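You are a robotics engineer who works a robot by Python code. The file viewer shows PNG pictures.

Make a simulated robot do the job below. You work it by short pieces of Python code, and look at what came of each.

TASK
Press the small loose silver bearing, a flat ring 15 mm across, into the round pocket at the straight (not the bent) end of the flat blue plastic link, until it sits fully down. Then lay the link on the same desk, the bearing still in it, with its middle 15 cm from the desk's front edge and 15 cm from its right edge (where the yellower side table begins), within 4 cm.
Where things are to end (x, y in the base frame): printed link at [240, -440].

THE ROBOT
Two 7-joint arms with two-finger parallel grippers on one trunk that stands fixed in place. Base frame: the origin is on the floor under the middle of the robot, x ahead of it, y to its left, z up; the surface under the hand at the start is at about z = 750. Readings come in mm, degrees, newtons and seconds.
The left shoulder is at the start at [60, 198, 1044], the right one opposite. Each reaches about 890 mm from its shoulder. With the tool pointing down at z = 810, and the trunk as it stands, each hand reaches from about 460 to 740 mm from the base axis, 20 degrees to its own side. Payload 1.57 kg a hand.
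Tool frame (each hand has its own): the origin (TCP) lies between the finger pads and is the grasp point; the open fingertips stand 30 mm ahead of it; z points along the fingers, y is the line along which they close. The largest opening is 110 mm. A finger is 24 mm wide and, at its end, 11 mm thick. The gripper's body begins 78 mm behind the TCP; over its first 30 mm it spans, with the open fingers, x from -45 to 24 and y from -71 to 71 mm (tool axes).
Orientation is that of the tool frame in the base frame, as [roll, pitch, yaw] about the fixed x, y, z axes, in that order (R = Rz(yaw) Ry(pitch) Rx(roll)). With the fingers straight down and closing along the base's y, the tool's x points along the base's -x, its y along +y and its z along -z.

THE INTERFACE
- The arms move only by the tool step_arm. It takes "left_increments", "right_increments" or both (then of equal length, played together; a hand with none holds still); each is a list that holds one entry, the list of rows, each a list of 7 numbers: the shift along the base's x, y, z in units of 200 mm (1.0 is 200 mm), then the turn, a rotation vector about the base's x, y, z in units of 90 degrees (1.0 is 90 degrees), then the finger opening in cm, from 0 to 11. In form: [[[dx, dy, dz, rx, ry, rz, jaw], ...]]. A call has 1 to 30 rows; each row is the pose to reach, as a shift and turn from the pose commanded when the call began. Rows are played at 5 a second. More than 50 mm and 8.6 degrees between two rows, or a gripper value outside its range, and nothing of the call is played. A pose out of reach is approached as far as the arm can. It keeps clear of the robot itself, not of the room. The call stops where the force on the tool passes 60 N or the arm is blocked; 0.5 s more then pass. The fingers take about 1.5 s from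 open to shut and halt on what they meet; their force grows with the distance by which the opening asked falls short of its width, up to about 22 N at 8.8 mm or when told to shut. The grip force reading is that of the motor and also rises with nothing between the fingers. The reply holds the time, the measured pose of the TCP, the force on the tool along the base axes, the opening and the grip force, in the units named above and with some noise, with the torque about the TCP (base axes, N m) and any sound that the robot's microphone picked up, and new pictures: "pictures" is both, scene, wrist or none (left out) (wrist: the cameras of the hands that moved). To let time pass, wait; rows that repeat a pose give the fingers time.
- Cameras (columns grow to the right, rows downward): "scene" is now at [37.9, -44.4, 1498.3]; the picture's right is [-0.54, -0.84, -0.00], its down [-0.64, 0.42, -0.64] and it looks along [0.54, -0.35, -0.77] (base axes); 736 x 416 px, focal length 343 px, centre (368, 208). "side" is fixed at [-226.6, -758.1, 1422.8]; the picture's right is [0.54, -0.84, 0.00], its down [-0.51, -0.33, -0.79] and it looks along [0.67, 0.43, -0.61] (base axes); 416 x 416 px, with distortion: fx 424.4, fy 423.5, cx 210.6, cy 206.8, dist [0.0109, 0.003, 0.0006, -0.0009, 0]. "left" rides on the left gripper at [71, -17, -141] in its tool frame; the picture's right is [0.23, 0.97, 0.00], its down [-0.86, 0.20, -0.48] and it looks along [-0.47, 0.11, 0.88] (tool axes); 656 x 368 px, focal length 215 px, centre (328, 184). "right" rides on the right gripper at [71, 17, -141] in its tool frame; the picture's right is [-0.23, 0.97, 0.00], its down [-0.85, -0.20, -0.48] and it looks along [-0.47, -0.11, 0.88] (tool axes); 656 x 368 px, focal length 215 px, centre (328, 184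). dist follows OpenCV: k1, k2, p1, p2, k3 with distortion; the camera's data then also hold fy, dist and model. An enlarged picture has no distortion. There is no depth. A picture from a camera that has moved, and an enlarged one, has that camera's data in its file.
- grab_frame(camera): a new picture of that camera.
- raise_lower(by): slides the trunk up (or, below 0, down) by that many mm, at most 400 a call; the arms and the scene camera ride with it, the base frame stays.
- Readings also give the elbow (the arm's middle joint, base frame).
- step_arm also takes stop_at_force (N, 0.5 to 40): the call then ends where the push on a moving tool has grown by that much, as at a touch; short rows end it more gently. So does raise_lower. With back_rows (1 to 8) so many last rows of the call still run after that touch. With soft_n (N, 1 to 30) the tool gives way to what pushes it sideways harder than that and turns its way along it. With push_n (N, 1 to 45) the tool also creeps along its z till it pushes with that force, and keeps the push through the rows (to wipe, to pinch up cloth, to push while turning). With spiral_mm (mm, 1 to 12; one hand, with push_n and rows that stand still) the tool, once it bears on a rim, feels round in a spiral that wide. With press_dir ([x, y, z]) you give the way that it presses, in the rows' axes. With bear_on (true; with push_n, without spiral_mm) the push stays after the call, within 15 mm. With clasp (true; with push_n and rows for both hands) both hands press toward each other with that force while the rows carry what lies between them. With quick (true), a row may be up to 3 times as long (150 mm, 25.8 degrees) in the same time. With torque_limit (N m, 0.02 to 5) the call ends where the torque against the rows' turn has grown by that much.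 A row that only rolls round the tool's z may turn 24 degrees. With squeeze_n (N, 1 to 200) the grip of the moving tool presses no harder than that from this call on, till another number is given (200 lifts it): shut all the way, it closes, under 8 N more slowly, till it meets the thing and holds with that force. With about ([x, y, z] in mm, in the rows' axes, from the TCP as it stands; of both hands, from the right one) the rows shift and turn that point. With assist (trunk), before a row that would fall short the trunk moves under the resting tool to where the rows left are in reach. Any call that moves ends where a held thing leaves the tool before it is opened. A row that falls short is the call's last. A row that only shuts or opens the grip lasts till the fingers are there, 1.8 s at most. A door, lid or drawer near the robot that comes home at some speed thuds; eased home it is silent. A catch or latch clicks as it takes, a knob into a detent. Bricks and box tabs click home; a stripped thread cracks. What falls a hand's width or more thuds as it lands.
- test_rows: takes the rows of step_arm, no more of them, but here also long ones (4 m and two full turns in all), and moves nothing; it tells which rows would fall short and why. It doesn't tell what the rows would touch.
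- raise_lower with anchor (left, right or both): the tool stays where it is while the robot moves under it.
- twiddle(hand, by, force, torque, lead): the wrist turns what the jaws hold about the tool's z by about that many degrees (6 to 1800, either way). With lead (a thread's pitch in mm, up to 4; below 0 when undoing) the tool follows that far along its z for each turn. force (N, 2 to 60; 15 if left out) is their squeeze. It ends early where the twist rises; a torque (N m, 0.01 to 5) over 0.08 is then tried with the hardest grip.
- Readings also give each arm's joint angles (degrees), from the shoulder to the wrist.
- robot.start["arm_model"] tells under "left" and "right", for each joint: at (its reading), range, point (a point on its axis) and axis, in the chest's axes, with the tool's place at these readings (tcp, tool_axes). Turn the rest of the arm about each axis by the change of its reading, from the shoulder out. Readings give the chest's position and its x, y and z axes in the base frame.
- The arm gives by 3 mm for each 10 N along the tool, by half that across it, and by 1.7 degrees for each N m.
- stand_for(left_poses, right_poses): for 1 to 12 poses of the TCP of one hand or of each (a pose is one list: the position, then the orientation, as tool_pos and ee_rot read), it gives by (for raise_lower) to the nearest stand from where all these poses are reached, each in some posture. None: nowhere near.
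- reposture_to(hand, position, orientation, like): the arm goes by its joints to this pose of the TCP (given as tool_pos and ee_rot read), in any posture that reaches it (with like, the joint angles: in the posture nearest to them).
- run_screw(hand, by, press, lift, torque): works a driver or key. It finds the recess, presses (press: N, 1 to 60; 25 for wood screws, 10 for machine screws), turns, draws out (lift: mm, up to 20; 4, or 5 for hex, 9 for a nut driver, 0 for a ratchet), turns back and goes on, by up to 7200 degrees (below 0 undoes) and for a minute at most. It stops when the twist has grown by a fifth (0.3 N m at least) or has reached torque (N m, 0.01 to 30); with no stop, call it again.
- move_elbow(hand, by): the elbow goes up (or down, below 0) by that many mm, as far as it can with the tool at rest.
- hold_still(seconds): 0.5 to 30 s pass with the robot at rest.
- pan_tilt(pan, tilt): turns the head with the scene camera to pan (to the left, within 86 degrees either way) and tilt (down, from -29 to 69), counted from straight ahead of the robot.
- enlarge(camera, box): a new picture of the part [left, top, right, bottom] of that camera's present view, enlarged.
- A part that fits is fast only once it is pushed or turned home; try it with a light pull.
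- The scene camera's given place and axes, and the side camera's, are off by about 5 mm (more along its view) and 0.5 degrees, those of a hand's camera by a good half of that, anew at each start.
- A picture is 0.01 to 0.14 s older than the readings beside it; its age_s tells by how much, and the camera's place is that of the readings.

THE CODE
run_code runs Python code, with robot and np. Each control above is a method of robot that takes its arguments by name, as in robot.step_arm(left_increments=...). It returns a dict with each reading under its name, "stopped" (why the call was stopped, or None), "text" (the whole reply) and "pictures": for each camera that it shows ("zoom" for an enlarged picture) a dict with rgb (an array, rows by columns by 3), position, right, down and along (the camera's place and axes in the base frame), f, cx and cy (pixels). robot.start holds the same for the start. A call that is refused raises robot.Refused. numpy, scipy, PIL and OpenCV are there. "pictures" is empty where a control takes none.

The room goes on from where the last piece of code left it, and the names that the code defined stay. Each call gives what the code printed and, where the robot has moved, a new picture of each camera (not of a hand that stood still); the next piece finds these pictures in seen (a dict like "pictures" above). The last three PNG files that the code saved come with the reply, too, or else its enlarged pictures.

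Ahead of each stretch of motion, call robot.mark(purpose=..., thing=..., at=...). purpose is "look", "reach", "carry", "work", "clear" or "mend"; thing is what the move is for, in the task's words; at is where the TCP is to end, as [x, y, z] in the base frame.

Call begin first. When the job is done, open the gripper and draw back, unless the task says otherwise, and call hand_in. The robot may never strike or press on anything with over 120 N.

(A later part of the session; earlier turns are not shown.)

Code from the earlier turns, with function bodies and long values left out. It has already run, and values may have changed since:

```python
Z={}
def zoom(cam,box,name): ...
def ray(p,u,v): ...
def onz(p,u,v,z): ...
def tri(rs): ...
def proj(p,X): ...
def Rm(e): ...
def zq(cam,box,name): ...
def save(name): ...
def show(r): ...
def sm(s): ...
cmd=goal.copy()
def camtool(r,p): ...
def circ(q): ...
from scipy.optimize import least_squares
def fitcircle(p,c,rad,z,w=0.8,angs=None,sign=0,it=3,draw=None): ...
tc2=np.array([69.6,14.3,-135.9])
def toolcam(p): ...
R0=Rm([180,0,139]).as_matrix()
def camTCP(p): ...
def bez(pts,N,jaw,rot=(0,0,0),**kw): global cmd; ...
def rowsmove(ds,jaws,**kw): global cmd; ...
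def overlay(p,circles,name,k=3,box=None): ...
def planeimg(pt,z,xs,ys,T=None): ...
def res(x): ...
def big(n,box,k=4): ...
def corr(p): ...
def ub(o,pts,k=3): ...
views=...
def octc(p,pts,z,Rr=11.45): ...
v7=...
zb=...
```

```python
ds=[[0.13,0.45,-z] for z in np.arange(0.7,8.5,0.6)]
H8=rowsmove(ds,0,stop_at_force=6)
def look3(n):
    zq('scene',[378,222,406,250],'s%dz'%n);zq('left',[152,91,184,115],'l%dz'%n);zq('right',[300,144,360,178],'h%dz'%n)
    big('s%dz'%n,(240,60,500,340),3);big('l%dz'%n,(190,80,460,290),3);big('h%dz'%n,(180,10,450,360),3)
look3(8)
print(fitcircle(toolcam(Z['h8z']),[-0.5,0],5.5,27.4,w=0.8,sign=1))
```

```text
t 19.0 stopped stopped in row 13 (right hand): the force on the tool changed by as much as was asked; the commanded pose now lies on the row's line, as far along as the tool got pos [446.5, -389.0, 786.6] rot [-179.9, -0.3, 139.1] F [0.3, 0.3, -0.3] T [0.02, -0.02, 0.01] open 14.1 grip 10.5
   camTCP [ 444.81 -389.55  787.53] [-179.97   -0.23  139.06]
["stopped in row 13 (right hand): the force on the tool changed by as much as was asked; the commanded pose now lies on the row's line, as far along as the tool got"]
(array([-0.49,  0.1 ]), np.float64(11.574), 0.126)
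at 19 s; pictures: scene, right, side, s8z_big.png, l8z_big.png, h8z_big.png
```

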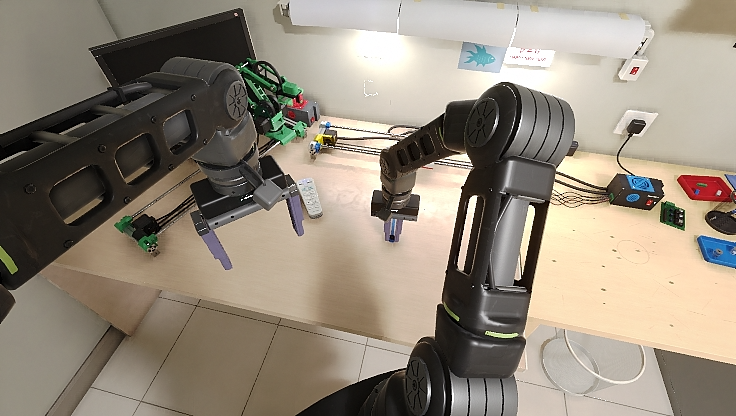

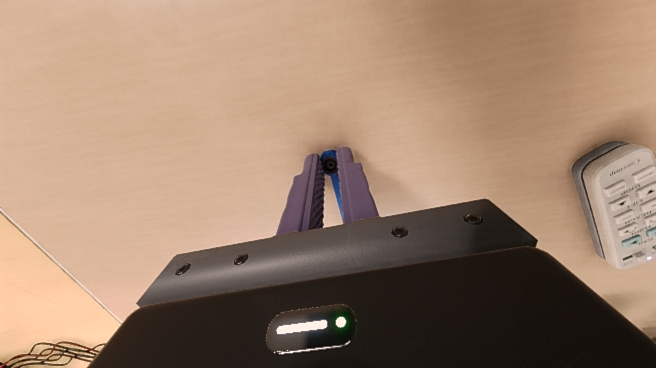

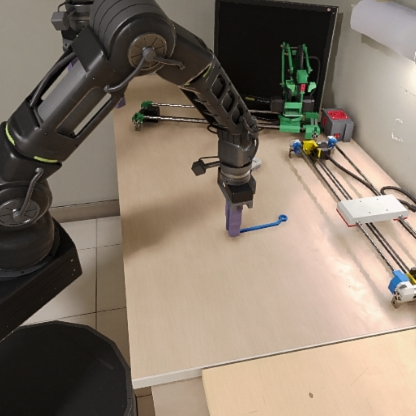

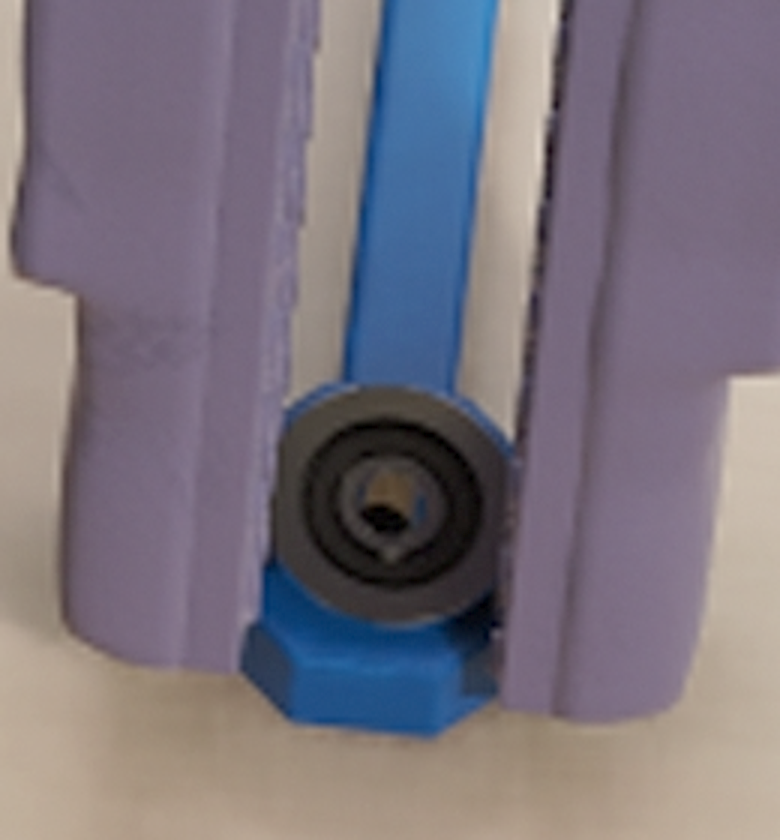

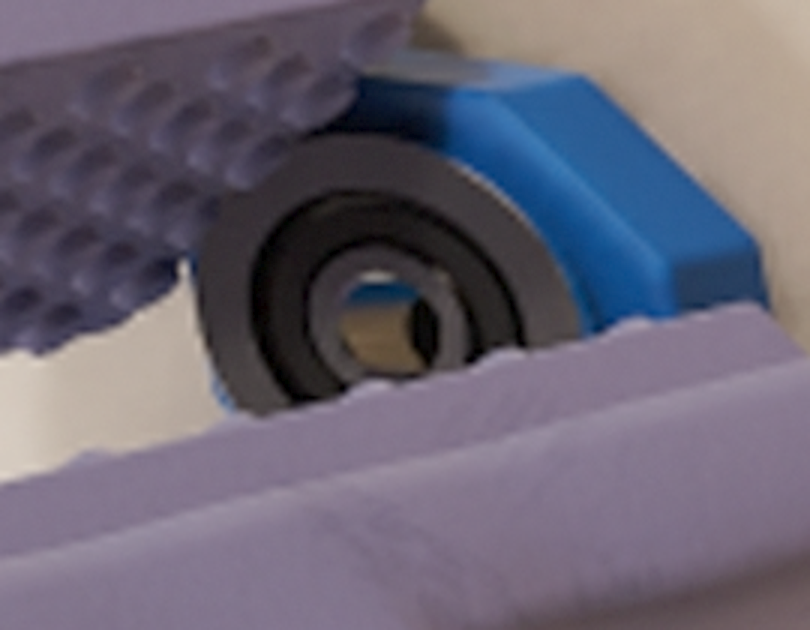

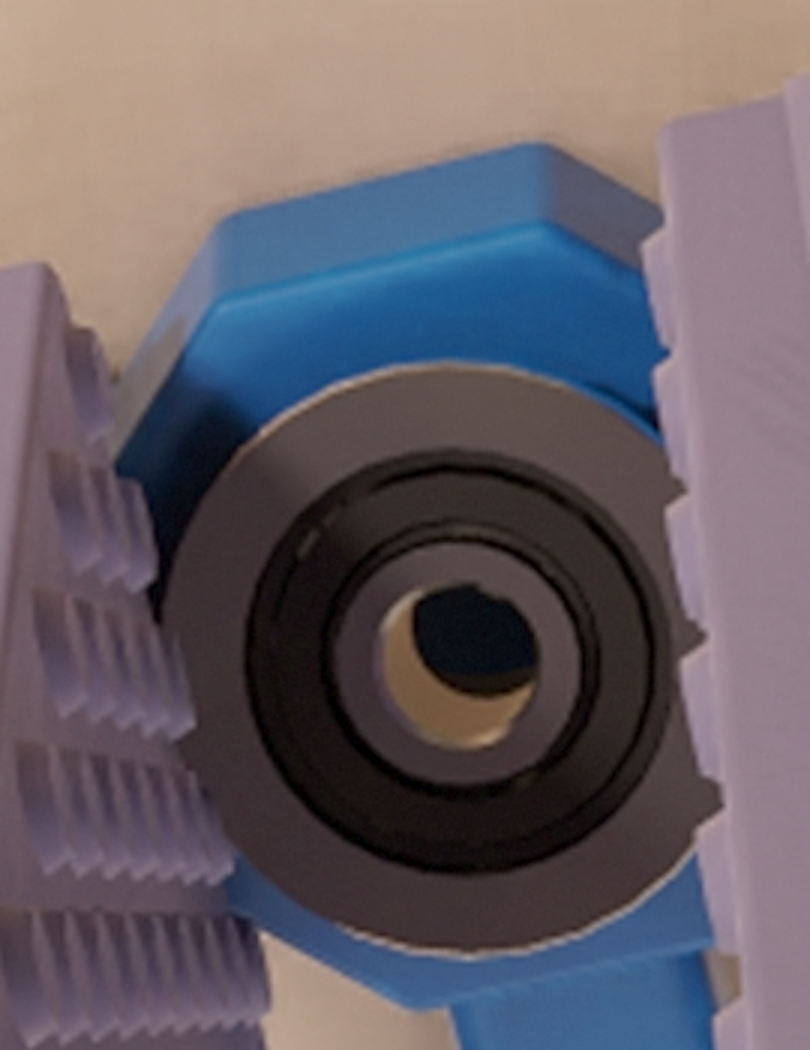

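```python
v8={'s':(Z['s8z'],ub((240,60),[(291,656),(439,673)]),ub((240,60),[(392,502)])[0]),
'l':(Z['l8z'],ub((190,80),[(498,98),(671,265)]),ub((190,80),[(388,322)])[0]),
'h':(corr(Z['h8z']),ub((180,10),[(214,296),(545,218)]),ub((180,10),[(458,665)])[0])}
for h in (3,3.5,4,4.5):
  for k,(p,pts,b) in v8.items():
    zb=787-27.2
    o,e=octc(p,pts,zb-h,Rr=11.45 if k=='h' else 11.12);bb=onz(p,*b,zb)
    print(h,k,'offset base',o[:2]-bb[:2],'tool',R0.T@np.r_[o[:2]-bb[:2],0])
# axis from the bore's two ends
for n,top,bot in [('h7z',(462,664),(458,582)),('h8z',(458,665),(489,611))]:
    pt=toolcam(Z[n]);T=onz(pt,*ub((180,10),[top])[0],27.2);o,d=ray(pt,*ub((180,10),[bot])[0])
    t0=(T-o)@d;dd=np.linalg.norm(o+t0*d-T);Bm=o+d*(t0+np.sqrt(25-dd**2));ax=(Bm-T)/5
    print(n,T,Bm,np.degrees(np.arctan2(ax[0],ax[2])),np.degrees(np.arctan2(ax[1],ax[2])))
pt=toolcam(Z['h8z'])
print([onz(pt,u,v,31) for u,v in ub((180,10),[(214,296),(545,218),(415,1010)])])
zq('side',[218,214,248,244],'d8');save('d8')
zq('side',[220,190,295,265],'d8w');save('d8w')
```

```text
3 s offset base [ 0.81 -0.05] tool [-0.64  0.49  0.  ]
3 l offset base [0.7  0.21] tool [-0.39  0.62  0.  ]
3 h offset base [ 0.55 -0.13] tool [-0.5   0.26  0.  ]
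3.5 s offset base [ 1.07 -0.27] tool [-0.99  0.5   0.  ]
3.5 l offset base [ 0.84 -0.1 ] tool [-0.7   0.47  0.  ]
3.5 h offset base [ 0.66 -0.28] tool [-0.68  0.22  0.  ]
4 s offset base [ 1.34 -0.49] tool [-1.33  0.51  0.  ]
4 l offset base [ 0.98 -0.42] tool [-1.02  0.33  0.  ]
4 h offset base [ 0.76 -0.43] tool [-0.86  0.18  0.  ]
4.5 s offset base [ 1.6  -0.71] tool [-1.67  0.52  0.  ]
4.5 l offset base [ 1.12 -0.74] tool [-1.33  0.18  0.  ]
4.5 h offset base [ 0.87 -0.58] tool [-1.03  0.14  0.  ]
h7z [-0.37  0.04 27.2 ] [-0.22  0.01 32.2 ] 1.6834870232462156 -0.2701421739398806
h8z [-0.37 -0.07 27.2 ] [-1.16  0.63 32.09] -9.127970026017074 8.124335732035025
[array([ 9.32, -4.17, 31.  ]), array([ 9.45,  4.45, 31.  ]), array([-11.52,  -3.75,  31.  ])]
at 19 s; pictures: d8.png, d8w.png
```

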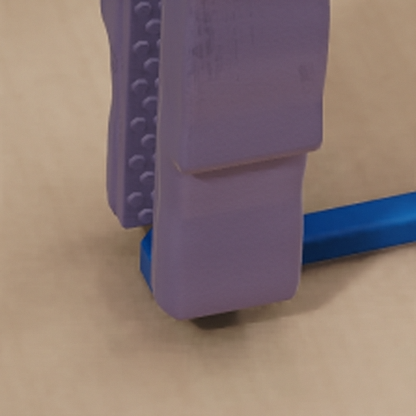

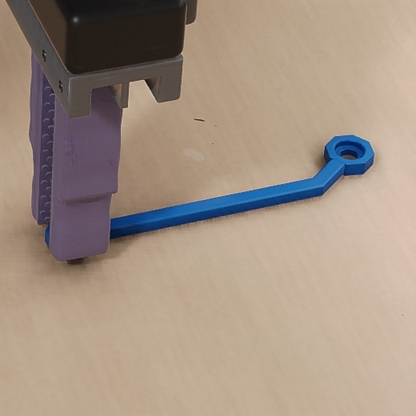

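```python
robot.mark(purpose='clear',thing='small silver bearing',at=[446,-389.3,796])
H9=rowsmove([[0,0,0],[0,0,0],[0.2,0,2],[0.4,0,6],[0.6,0,9]],2.2)
look3(9)
```

```text
t 20.8 stopped None pos [446.9, -389.8, 795.5] rot [-180.0, 0.0, 139.1] F [-0.1, 0.1, -0.1] T [-0.01, -0.02, -0.01] open 22.1 grip 0.0
   camTCP [ 445.74 -389.23  795.9 ] [-179.99   -0.08  138.97]
at 21 s; pictures: scene, right, side, s9z_big.png, l9z_big.png, h9z_big.png
```

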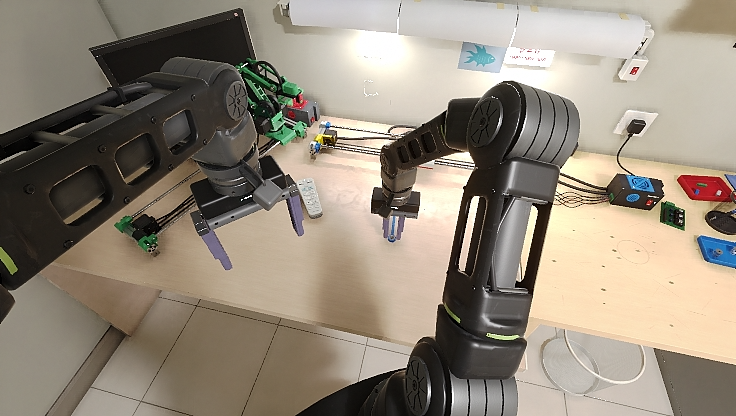

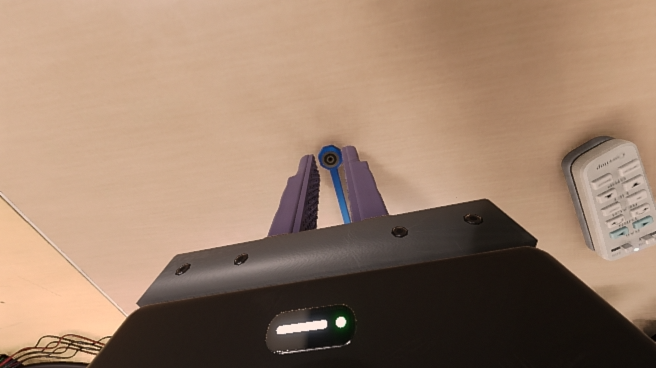

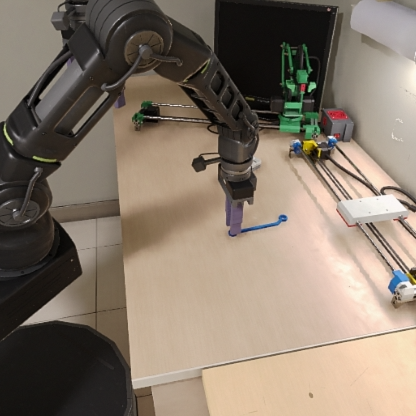

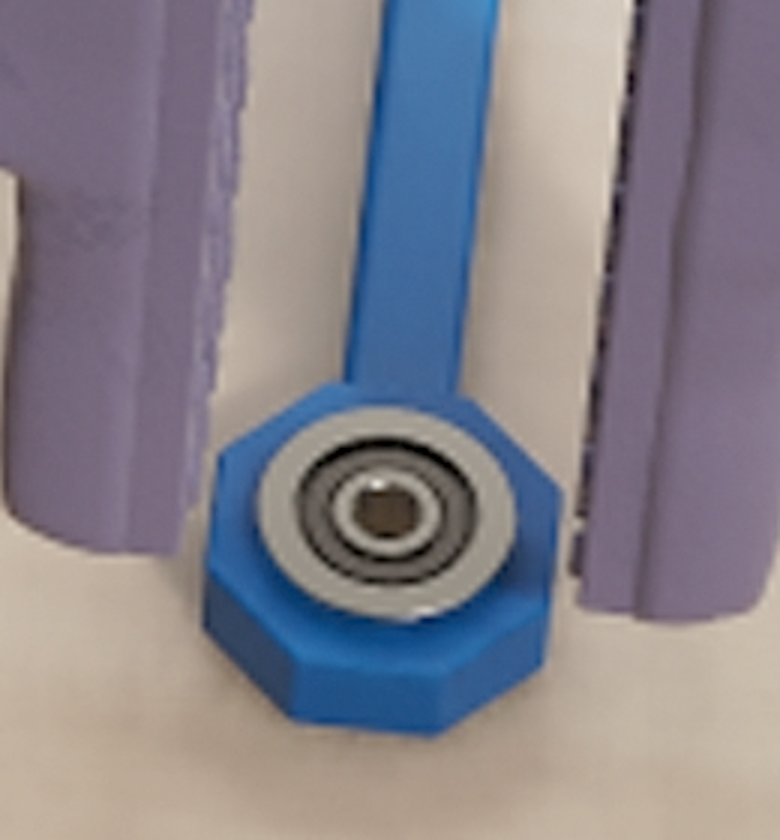

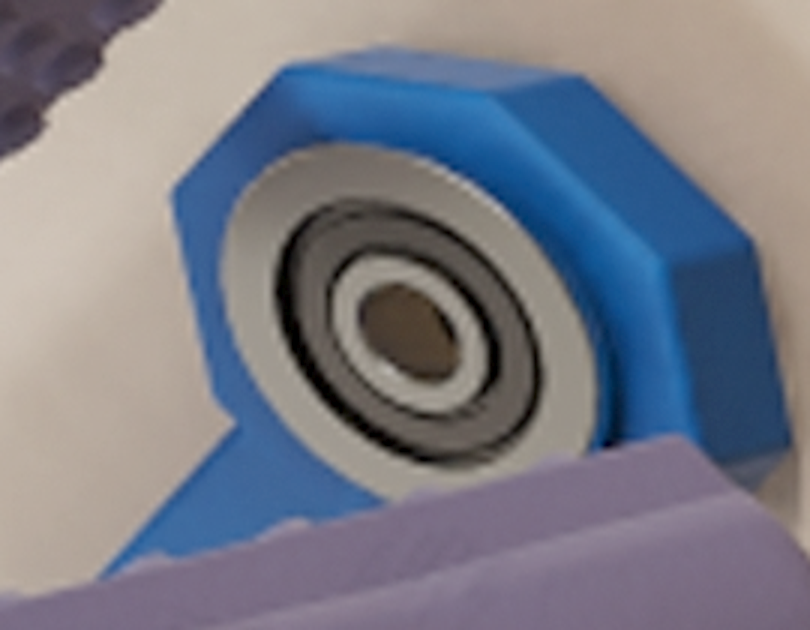

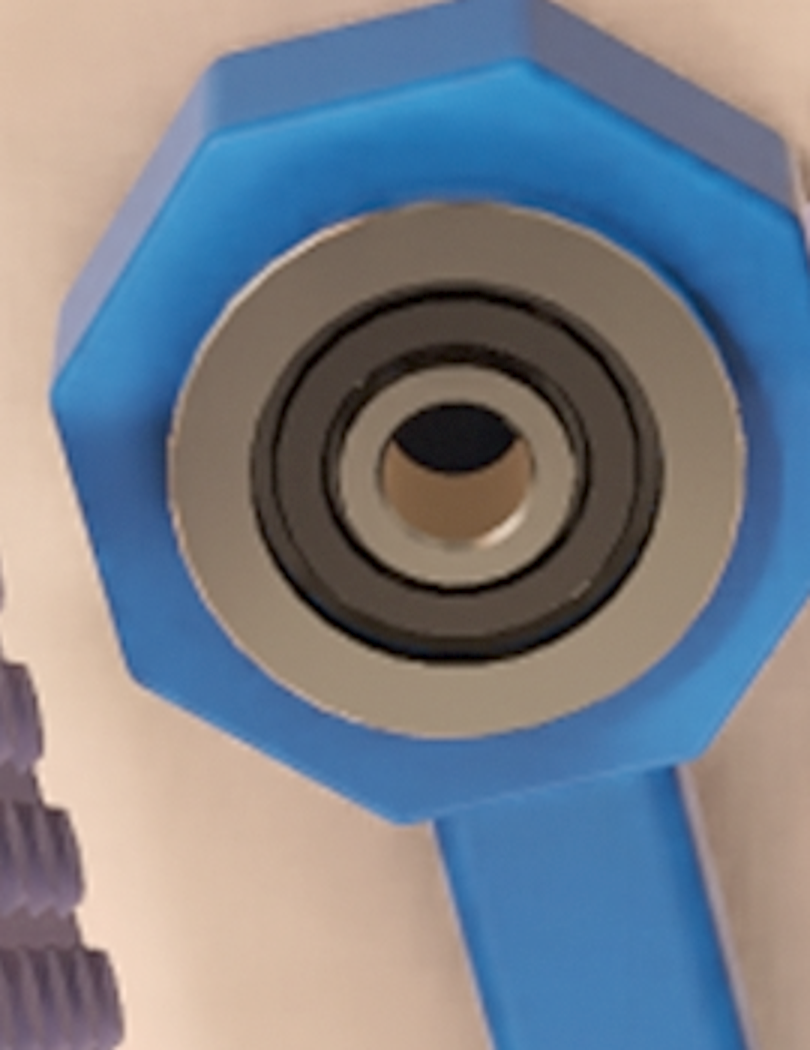

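```python
def standout(p,pts,b,zl=756.6):
    q=np.array([onz(p,u,v,zl) for u,v in pts]);c,D,e=circ(q)
    o,d=ray(p,*b);t=((c-o[:2])@d[:2])/(d[:2]@d[:2]);X=o+t*d
    return 'centre',c,'D',round(D,2),'stands out',round(X[2]-zl,2),'aside',round(float(np.linalg.norm(X[:2]-c)),2)
print(standout(Z['s9z'],ub((240,60),[(205,565),(294,657),(441,673),(550,600),(564,492),(218,457),(328,381)]),ub((240,60),[(386,511)])[0]))
print(standout(Z['l9z'],ub((190,80),[(168,198),(287,65),(493,97),(667,265),(214,398)]),ub((190,80),[(409,332)])[0]))
print(standout(corr(Z['h9z']),ub((180,10),[(211,133),(526,57),(50,400),(134,680),(400,828),(701,758)]),ub((180,10),[(457,475)])[0]))
print(fitcircle(toolcam(Z['h9z']),onz(toolcam(Z['h9z']),*ub((180,10),[(457,475)])[0],37),5.5,37,w=0.5,sign=1))
```

```text
('centre', array([ 438.11, -377.91]), 'D', np.float64(21.8), 'stands out', np.float64(1.56), 'aside', 0.02)
('centre', array([ 447.39, -385.56]), 'D', np.float64(22.22), 'stands out', np.float64(1.8), 'aside', 0.23)
('centre', array([ 445.58, -388.62]), 'D', np.float64(22.37), 'stands out', np.float64(1.57), 'aside', 0.17)
(array([0.75, 0.24]), np.float64(11.011), 0.011)
at 21 s; pictures: none, as the robot has not moved
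```

```python
robot.mark(purpose='work',thing='small silver bearing',at=[445.5,-388.8,788])
d=R0@np.array([0.3,0.2,0])
H10=rowsmove([d+[0,0,-1],d+[0,0,-2.5],d+[0,0,-4],d+[0,0,-5.2]],0,squeeze_n=200)
if not H10['stopped'] and H10['right_opening']<3:
    H11=rowsmove([[0,0,0]]*12,0,push_n=40)
    look3(11)
```

```text
t 22.1 stopped None pos [446.7, -390.1, 790.0] rot [-180.0, -0.3, 139.1] F [-0.3, 0.1, 0.7] T [0.0, -0.02, -0.01] open 0.1 grip 17.4
   camTCP [ 446.09 -388.62  790.69] [179.93  -0.16 139.14]
t 24.6 stopped None pos [446.7, -389.9, 788.0] rot [180.0, 0.1, 139.1] F [-6.3, -0.5, 40.7] T [0.07, 0.22, 0.0] open 0.1 grip 17.6
   camTCP [ 446.35 -389.48  788.16] [-179.98    0.12  139.11]
at 25 s; pictures: scene, right, side, s11z_big.png, l11z_big.png, h11z_big.png
```

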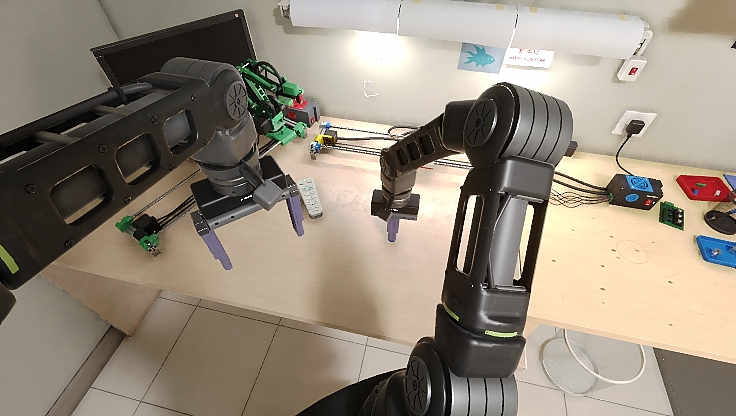

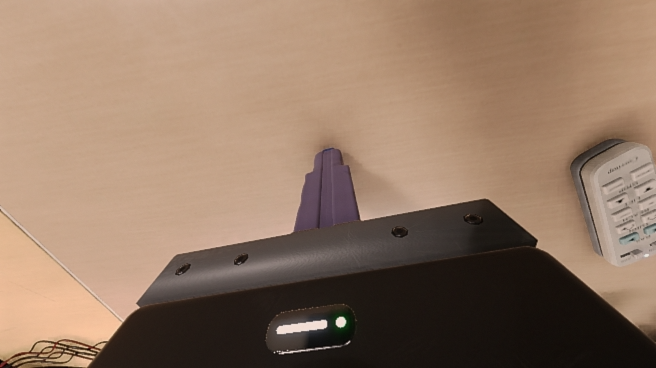

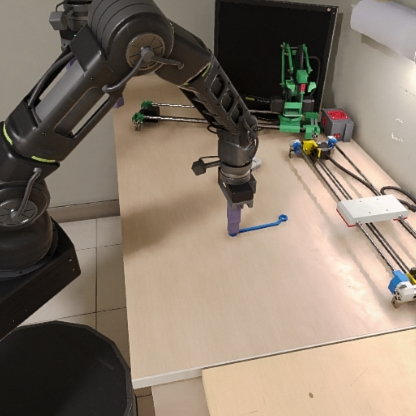

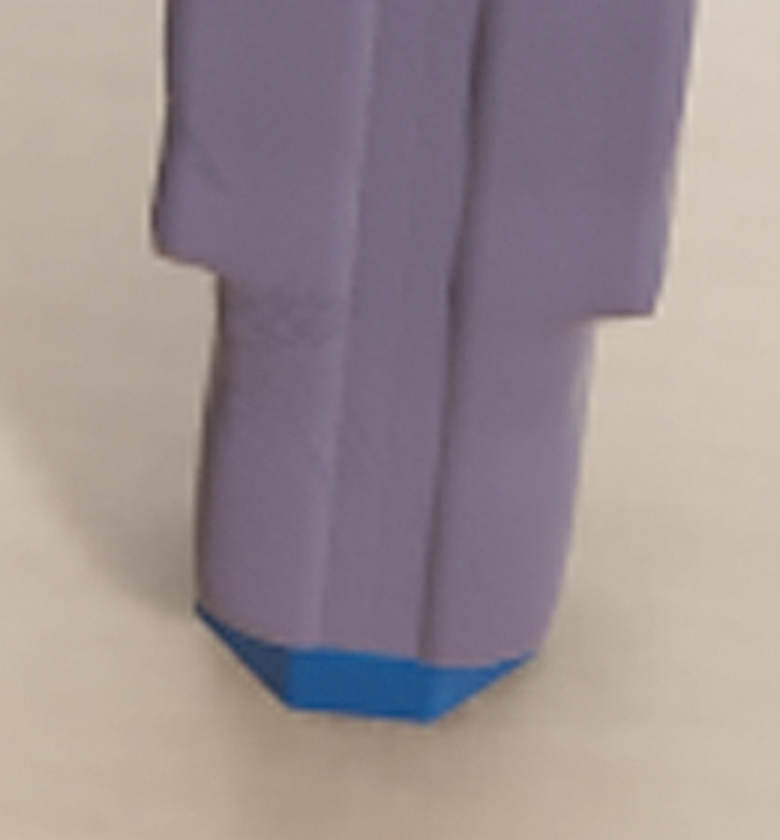

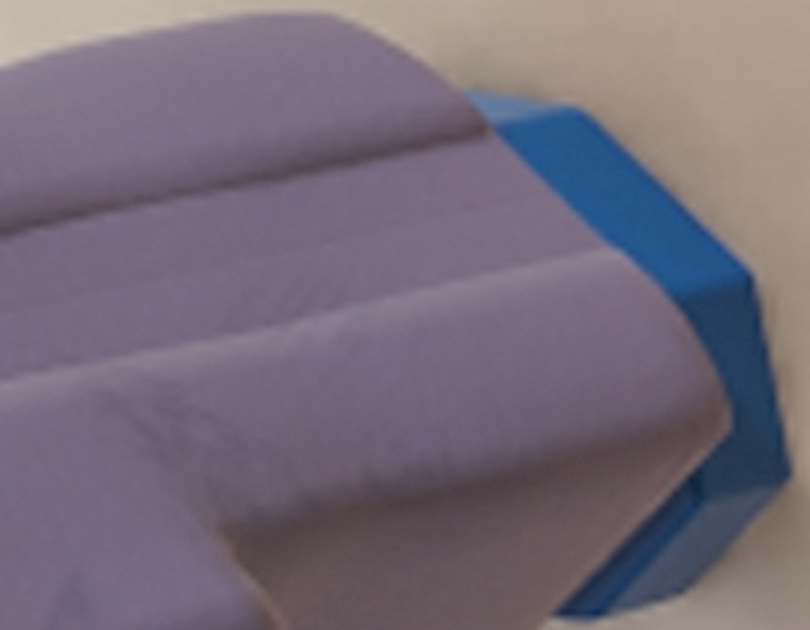

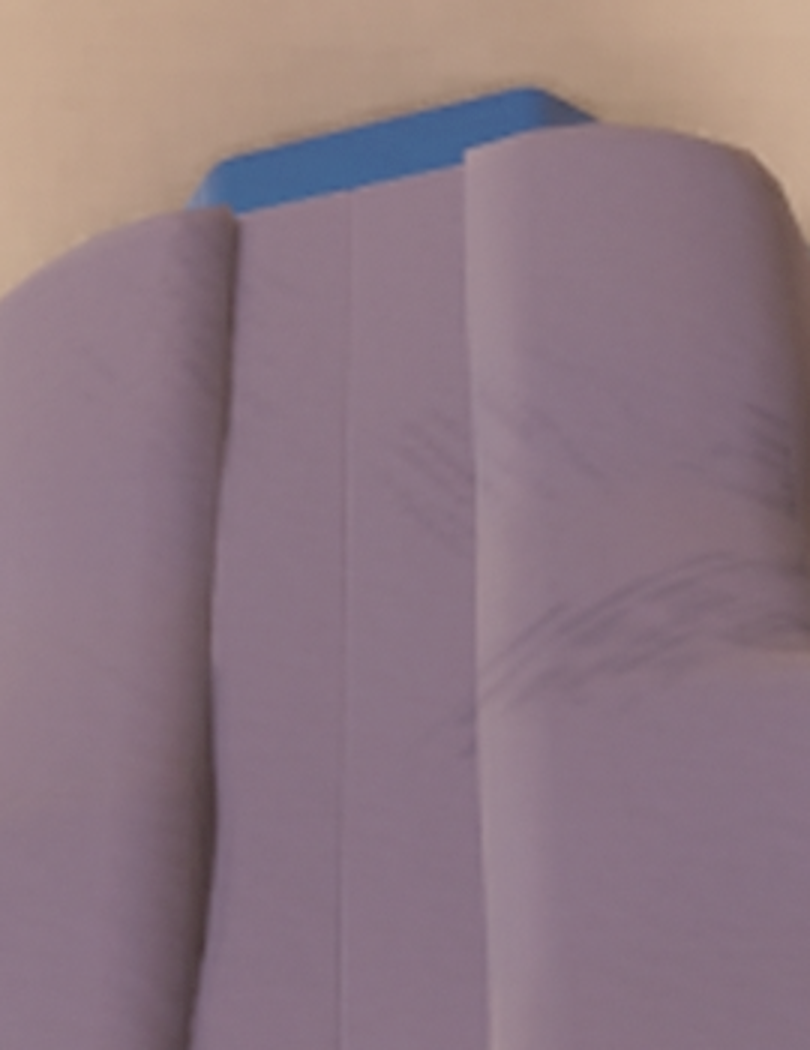

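```python
print(H11['text'])
robot.mark(purpose='clear',thing='small silver bearing',at=[446,-389,803])
H12=rowsmove([[0,0,4],[0,0,10],[0,0,17],[0,0,23],[0,0,26]],[0,0,0,2.6,2.6])
zq('scene',[378,222,406,250],'s12z');zq('left',[152,91,184,115],'l12z');zq('right',[300,138,360,172],'h12z')
big('s12z',(240,60,500,340),3);big('l12z',(190,80,460,290),3);big('h12z',(180,10,470,360),3)
```

```text
t: 24.6
left_tool_pos: [382.2, -71.9, 1068.7]
left_ee_rot: [179.9, 0.2, -180.0]
left_contact_force: [0.4, 0.0, 1.1]
left_mean force: [0.09, 0.03, 0.02]
left_torque: [0.0, -0.02, -0.04]
left_opening: 110.1
left_grip_force: 0.1
left_joint angles: [-58.9, 24.1, -15.3, 91.7, -8.2, 79.2, 46.7]
left_elbow: [151.1, 167.9, 1339.5]
right_tool_pos: [446.7, -389.9, 788.0]
right_ee_rot: [180.0, 0.1, 139.1]
right_contact_force: [-6.3, -0.5, 40.7]
right_mean force: [-5.2, 0.25, 33.5]
right_torque: [0.07, 0.22, 0.0]
right_opening: 0.1
right_grip_force: 17.6
right_joint angles: [26.4, 25.6, 1.2, 109.0, -29.5, 40.3, 37.4]
right_elbow: [211.5, -357.9, 1264.5]
right joints allow a turn about the tool's z of: [190.0, -230.0]
trunk travel left (down, up): [-492.0, 98.0]
chest position: [-0.6, 1.3, 1044.2]
chest axes: [[1.0, 0.0, 0.0011], [0.0, 1.0, -0.0007], [-0.0011, 0.0007, 1.0]]
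head pan, tilt: [-32.9, 50.1]
t 26.6 stopped None pos [448.2, -389.4, 798.3] rot [-179.9, -0.2, 139.1] F [0.3, 0.3, 0.6] T [-0.01, 0.0, 0.05] open 25.8 grip 0.0
   camTCP [ 447.86 -389.27  799.21] [179.95  -0.16 139.14]
at 27 s; pictures: scene, right, side, s12z_big.png, l12z_big.png, h12z_big.png
```

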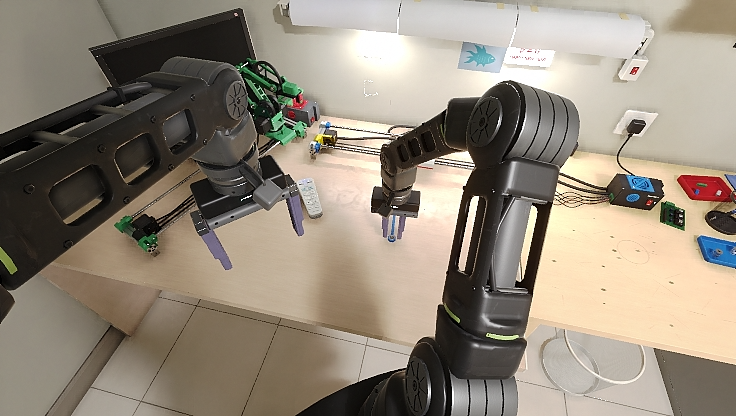

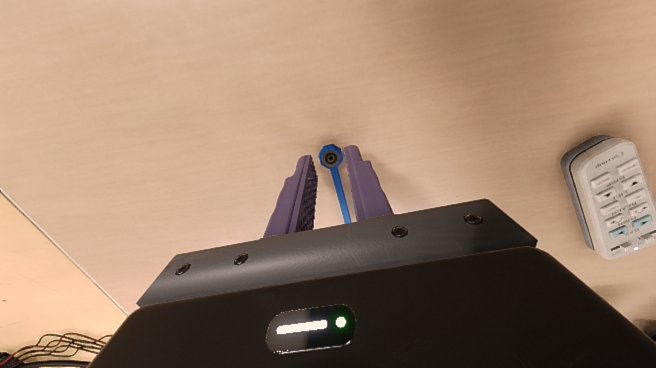

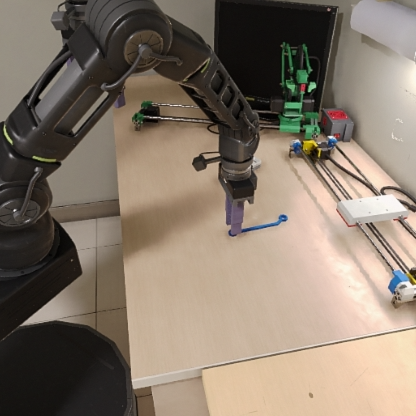

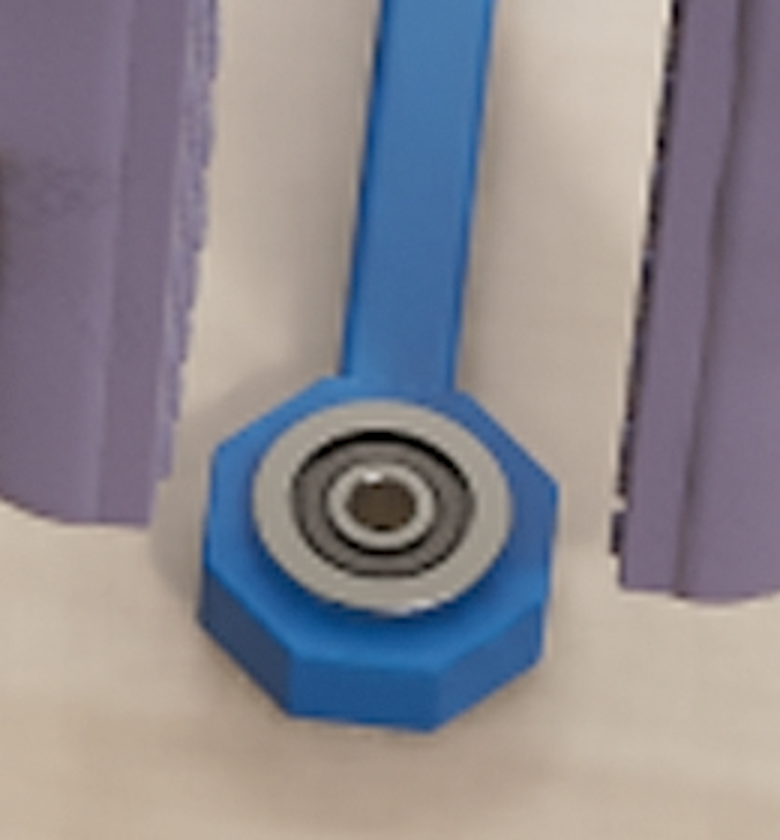

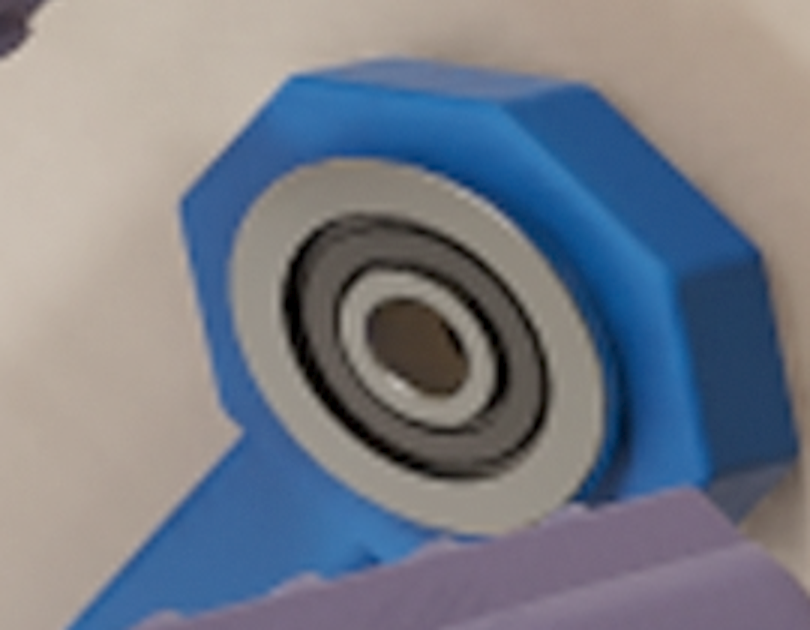

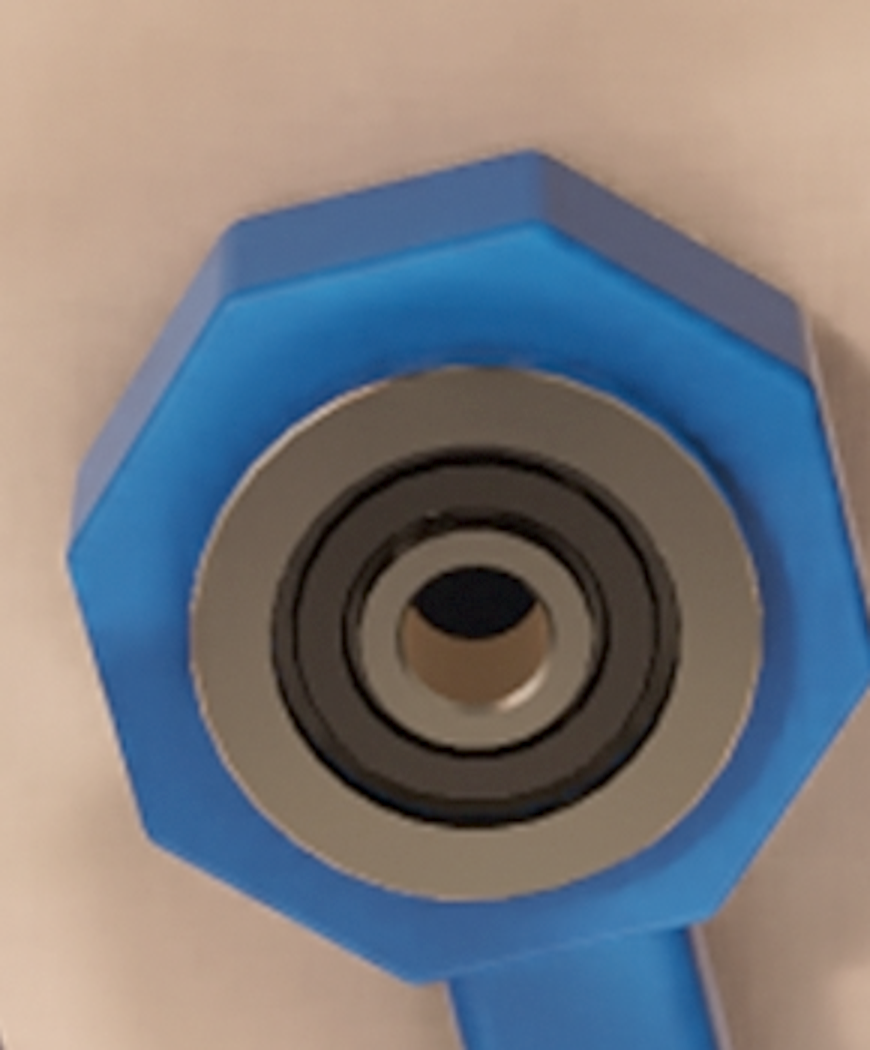

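```python
print(standout(Z['s12z'],ub((240,60),[(201,560),(290,651),(437,667),(546,594),(560,486),(214,451),(325,375)]),ub((240,60),[(382,505)])[0]))
print(standout(Z['l12z'],ub((190,80),[(177,207),(294,75),(501,106),(675,275),(223,408),(709,476)]),ub((190,80),[(417,346)])[0]))
print(standout(corr(Z['h12z']),ub((180,10),[(226,295),(541,220),(65,560),(148,838),(412,985),(713,917),(812,381)]),ub((180,10),[(476,638)])[0]))
def level(p,octp,pts,zl=756.6):
    c=circ(np.array([onz(p,u,v,zl) for u,v in octp]))[0]
    s=least_squares(lambda x:[np.linalg.norm(onz(p,u,v,zl-x[0])[:2]-c)-x[1] for u,v in pts],[3,4]);return s.x,np.abs(s.fun).max()
# side view, empty pocket
O=ub((125,135),[(76,272),(190,127),(427,80),(638,157),(724,313),(612,463),(377,502),(158,425)],5)
print('side: hole top',level(Z['d_s'],O,ub((125,135),[(280,360),(300,315),(340,292),(390,283),(440,290),(485,315),(515,365)],5)))
print('side: floor edge',level(Z['d_s'],O,ub((125,135),[(215,310),(250,268),(310,236),(385,225),(460,235),(530,270),(570,320)],5)))
O2=ub((250,105),[(100,388),(228,180),(466,112),(683,218),(747,448),(617,657),(375,724),(163,615)],5)
print('right: hole top',level(Z['r_s'],O2,ub((250,105),[(297,395),(330,310),(420,275),(500,310),(530,385),(495,465),(410,500),(330,470)],5)))
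print('right: floor edge',level(Z['r_s'],O2,ub((250,105),[(260,505),(330,560),(410,575),(490,555),(560,495),(595,410)],5)))
for p,a,b in [(Z['l12z'],*ub((190,80),[(501,106),(587,85)])),(Z['l12z'],*ub((190,80),[(675,275),(761,252)])),(Z['d_s'],*ub((125,135),[(377,502),(372,642)],5)),(corr(Z['h12z']),*ub((180,10),[(541,220),(536,149)]))]:
    A_=onz(p,*a,756.6);o,d=ray(p,*b);t=((A_-o)[:2]@d[:2])/(d[:2]@d[:2]);print('thickness',756.6-(o+t*d)[2])
# bearing height from its bore
p=corr(Z['h12z']);a,b=ub((180,10),[(476,712),(473,639)]);A_=onz(p,*a,758.2);o,d=ray(p,*b);t=((A_-o)[:2]@d[:2])/(d[:2]@d[:2]);print('bearing height',758.2-(o+t*d)[2])
zq('side',[222,222,244,244],'d12');big('d12',(60,100,330,330),3)
```

```text
('centre', array([ 438.5 , -378.06]), 'D', np.float64(21.81), 'stands out', np.float64(1.57), 'aside', 0.03)
('centre', array([ 447.19, -384.96]), 'D', np.float64(22.15), 'stands out', np.float64(1.94), 'aside', 0.01)
('centre', array([ 448.16, -388.64]), 'D', np.float64(22.53), 'stands out', np.float64(1.82), 'aside', 0.02)
side: hole top (array([3.2 , 4.05]), np.float64(0.12203009067240078))
side: floor edge (array([2.53, 6.36]), np.float64(0.22601832365683006))
right: hole top (array([3.31, 4.12]), np.float64(0.11307233206064726))
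right: floor edge (array([1.93, 6.37]), np.float64(0.2237561834970796))
thickness 5.909632972800978
thickness 6.0913779275844036
thickness 6.391007888658692
thickness 6.08973138409317
bearing height 5.359623108202072
at 27 s; pictures: d12_big.png
```

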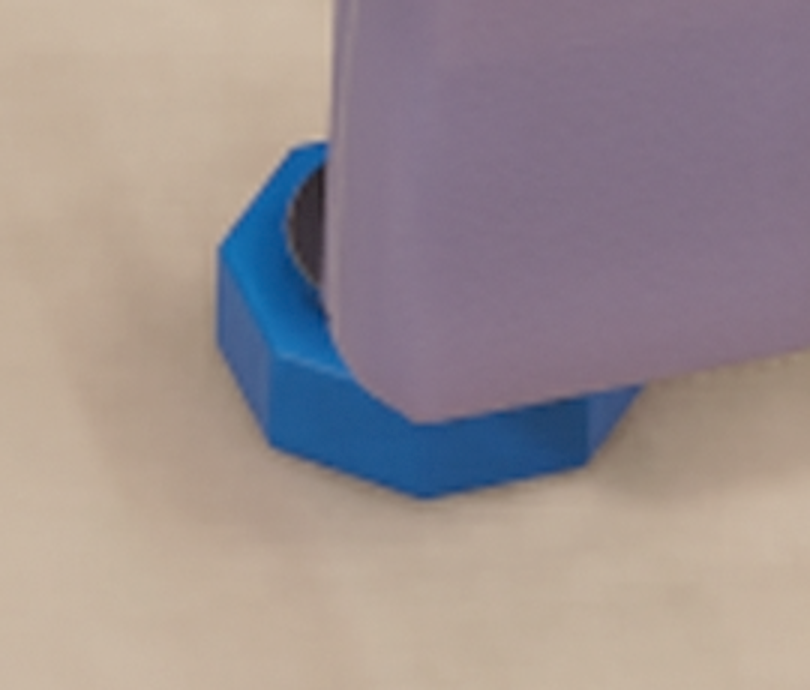

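```python
print('left: hole top',level(Z['l6z'],views['l'][1],ub((190,80),[(378,255),(388,222),(420,204),(470,205),(398,320),(450,375),(530,245),(572,315)])))
p12=corr(Z['h12z']);q=np.array([onz(p12,u,v,757.3) for u,v in ub((180,10),[(226,295),(541,220),(65,560),(148,838),(412,985),(713,917),(812,381)])]);c12,D,_=circ(q)
ap=np.linalg.norm(q[:2,:2].mean(0)-c12);print(D,ap,np.linalg.norm(q[0]-q[1]))
p=views['h'][0];q6=np.array([onz(p,u,v,756.6) for u,v in views['h'][1]]);print(np.linalg.norm(q6[0]-q6[1]))
c=q6[:,:2].mean(0)+ap*np.array([np.cos(np.radians(-41)),np.sin(np.radians(-41))])
pts=ub((180,10),[(277,445),(287,495),(300,375),(350,335),(420,320),(490,338),(540,385),(560,445)])
for dd in (2.5,3,3.5,4):
    cc,DD,e=circ(np.array([onz(p,u,v,756.6-dd) for u,v in pts]));print(dd,R0.T@np.r_[cc-c,0],DD,e)
zq('side',[220,190,295,265],'d12w');save('d12w')
zq('right',[250,135,420,231],'h12w');save('h12w')
```

```text
left: hole top (array([3.14, 3.96]), np.float64(0.17287422380025186))
22.445951619639622 10.37944937343124 8.619368227622374
8.519087112159028
2.5 [ 0.32 -0.03 -0.  ] 7.950791636598053 0.037344932921225156
3 [ 0.13 -0.07 -0.  ] 7.972245146479814 0.037445700230976556
3.5 [-0.05 -0.11 -0.  ] 7.99369865625371 0.037546467540690326
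4 [-0.24 -0.15 -0.  ] 8.015152166007754 0.037647234850421346
at 27 s; pictures: d12w.png, h12w.png
```

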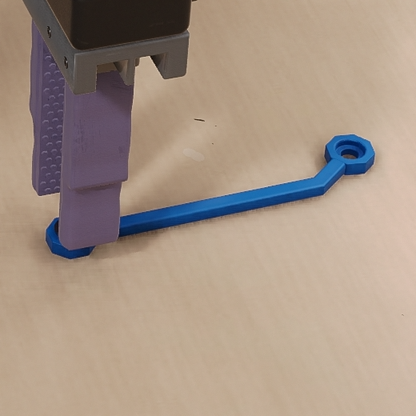

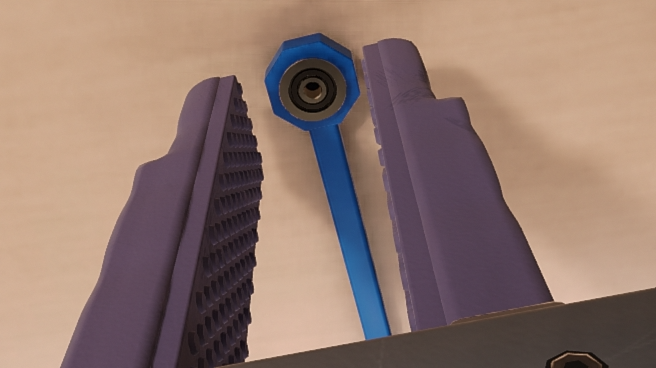

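```python
pt=toolcam(Z['h12z'])
c,D,e=fitcircle(pt,onz(pt,*ub((180,10),[(476,638)])[0],40.5),5.5,40.5,w=0.5,sign=1);zt=(135.9+40.5)*11.03/D-135.9
c,D,e=fitcircle(pt,c,5.5,zt,w=0.5,sign=1);print(c,D,zt)
cmd=np.array([447.9,-389.3,798.8])
d=R0@np.array([c[0],c[1],0]);gap=zt+1.8-30
robot.mark(purpose='reach',thing='small silver bearing',at=[float(cmd[0]+d[0]),float(cmd[1]+d[1]),786.5])
zs=[2.5,5,7.5,gap-2.7]+list(np.arange(gap-1.9,gap+3.1,0.6))
H13=rowsmove([d*min(1,(i+1)/3)+[0,0,-z] for i,z in enumerate(zs)],1.82,stop_at_force=2.5)
look3(13)
```

```text
[0.75 0.79] 11.03 38.899389093522586
t 29.1 stopped stopped in row 10 (right hand): the force on the tool changed by as much as was asked; the commanded pose now lies on the row's line, as far along as the tool got pos [447.4, -388.5, 787.3] rot [-179.9, -0.3, 139.1] F [-0.9, -0.4, -0.9] T [-0.01, -0.01, 0.0] open 18.0 grip 0.1
   camTCP [ 447.14 -387.79  786.04] [179.99  -0.3  139.14]
["stopped in row 10 (right hand): the force on the tool changed by as much as was asked; the commanded pose now lies on the row's line, as far along as the tool got"]
at 29 s; pictures: scene, right, side, s13z_big.png, l13z_big.png, h13z_big.png
```

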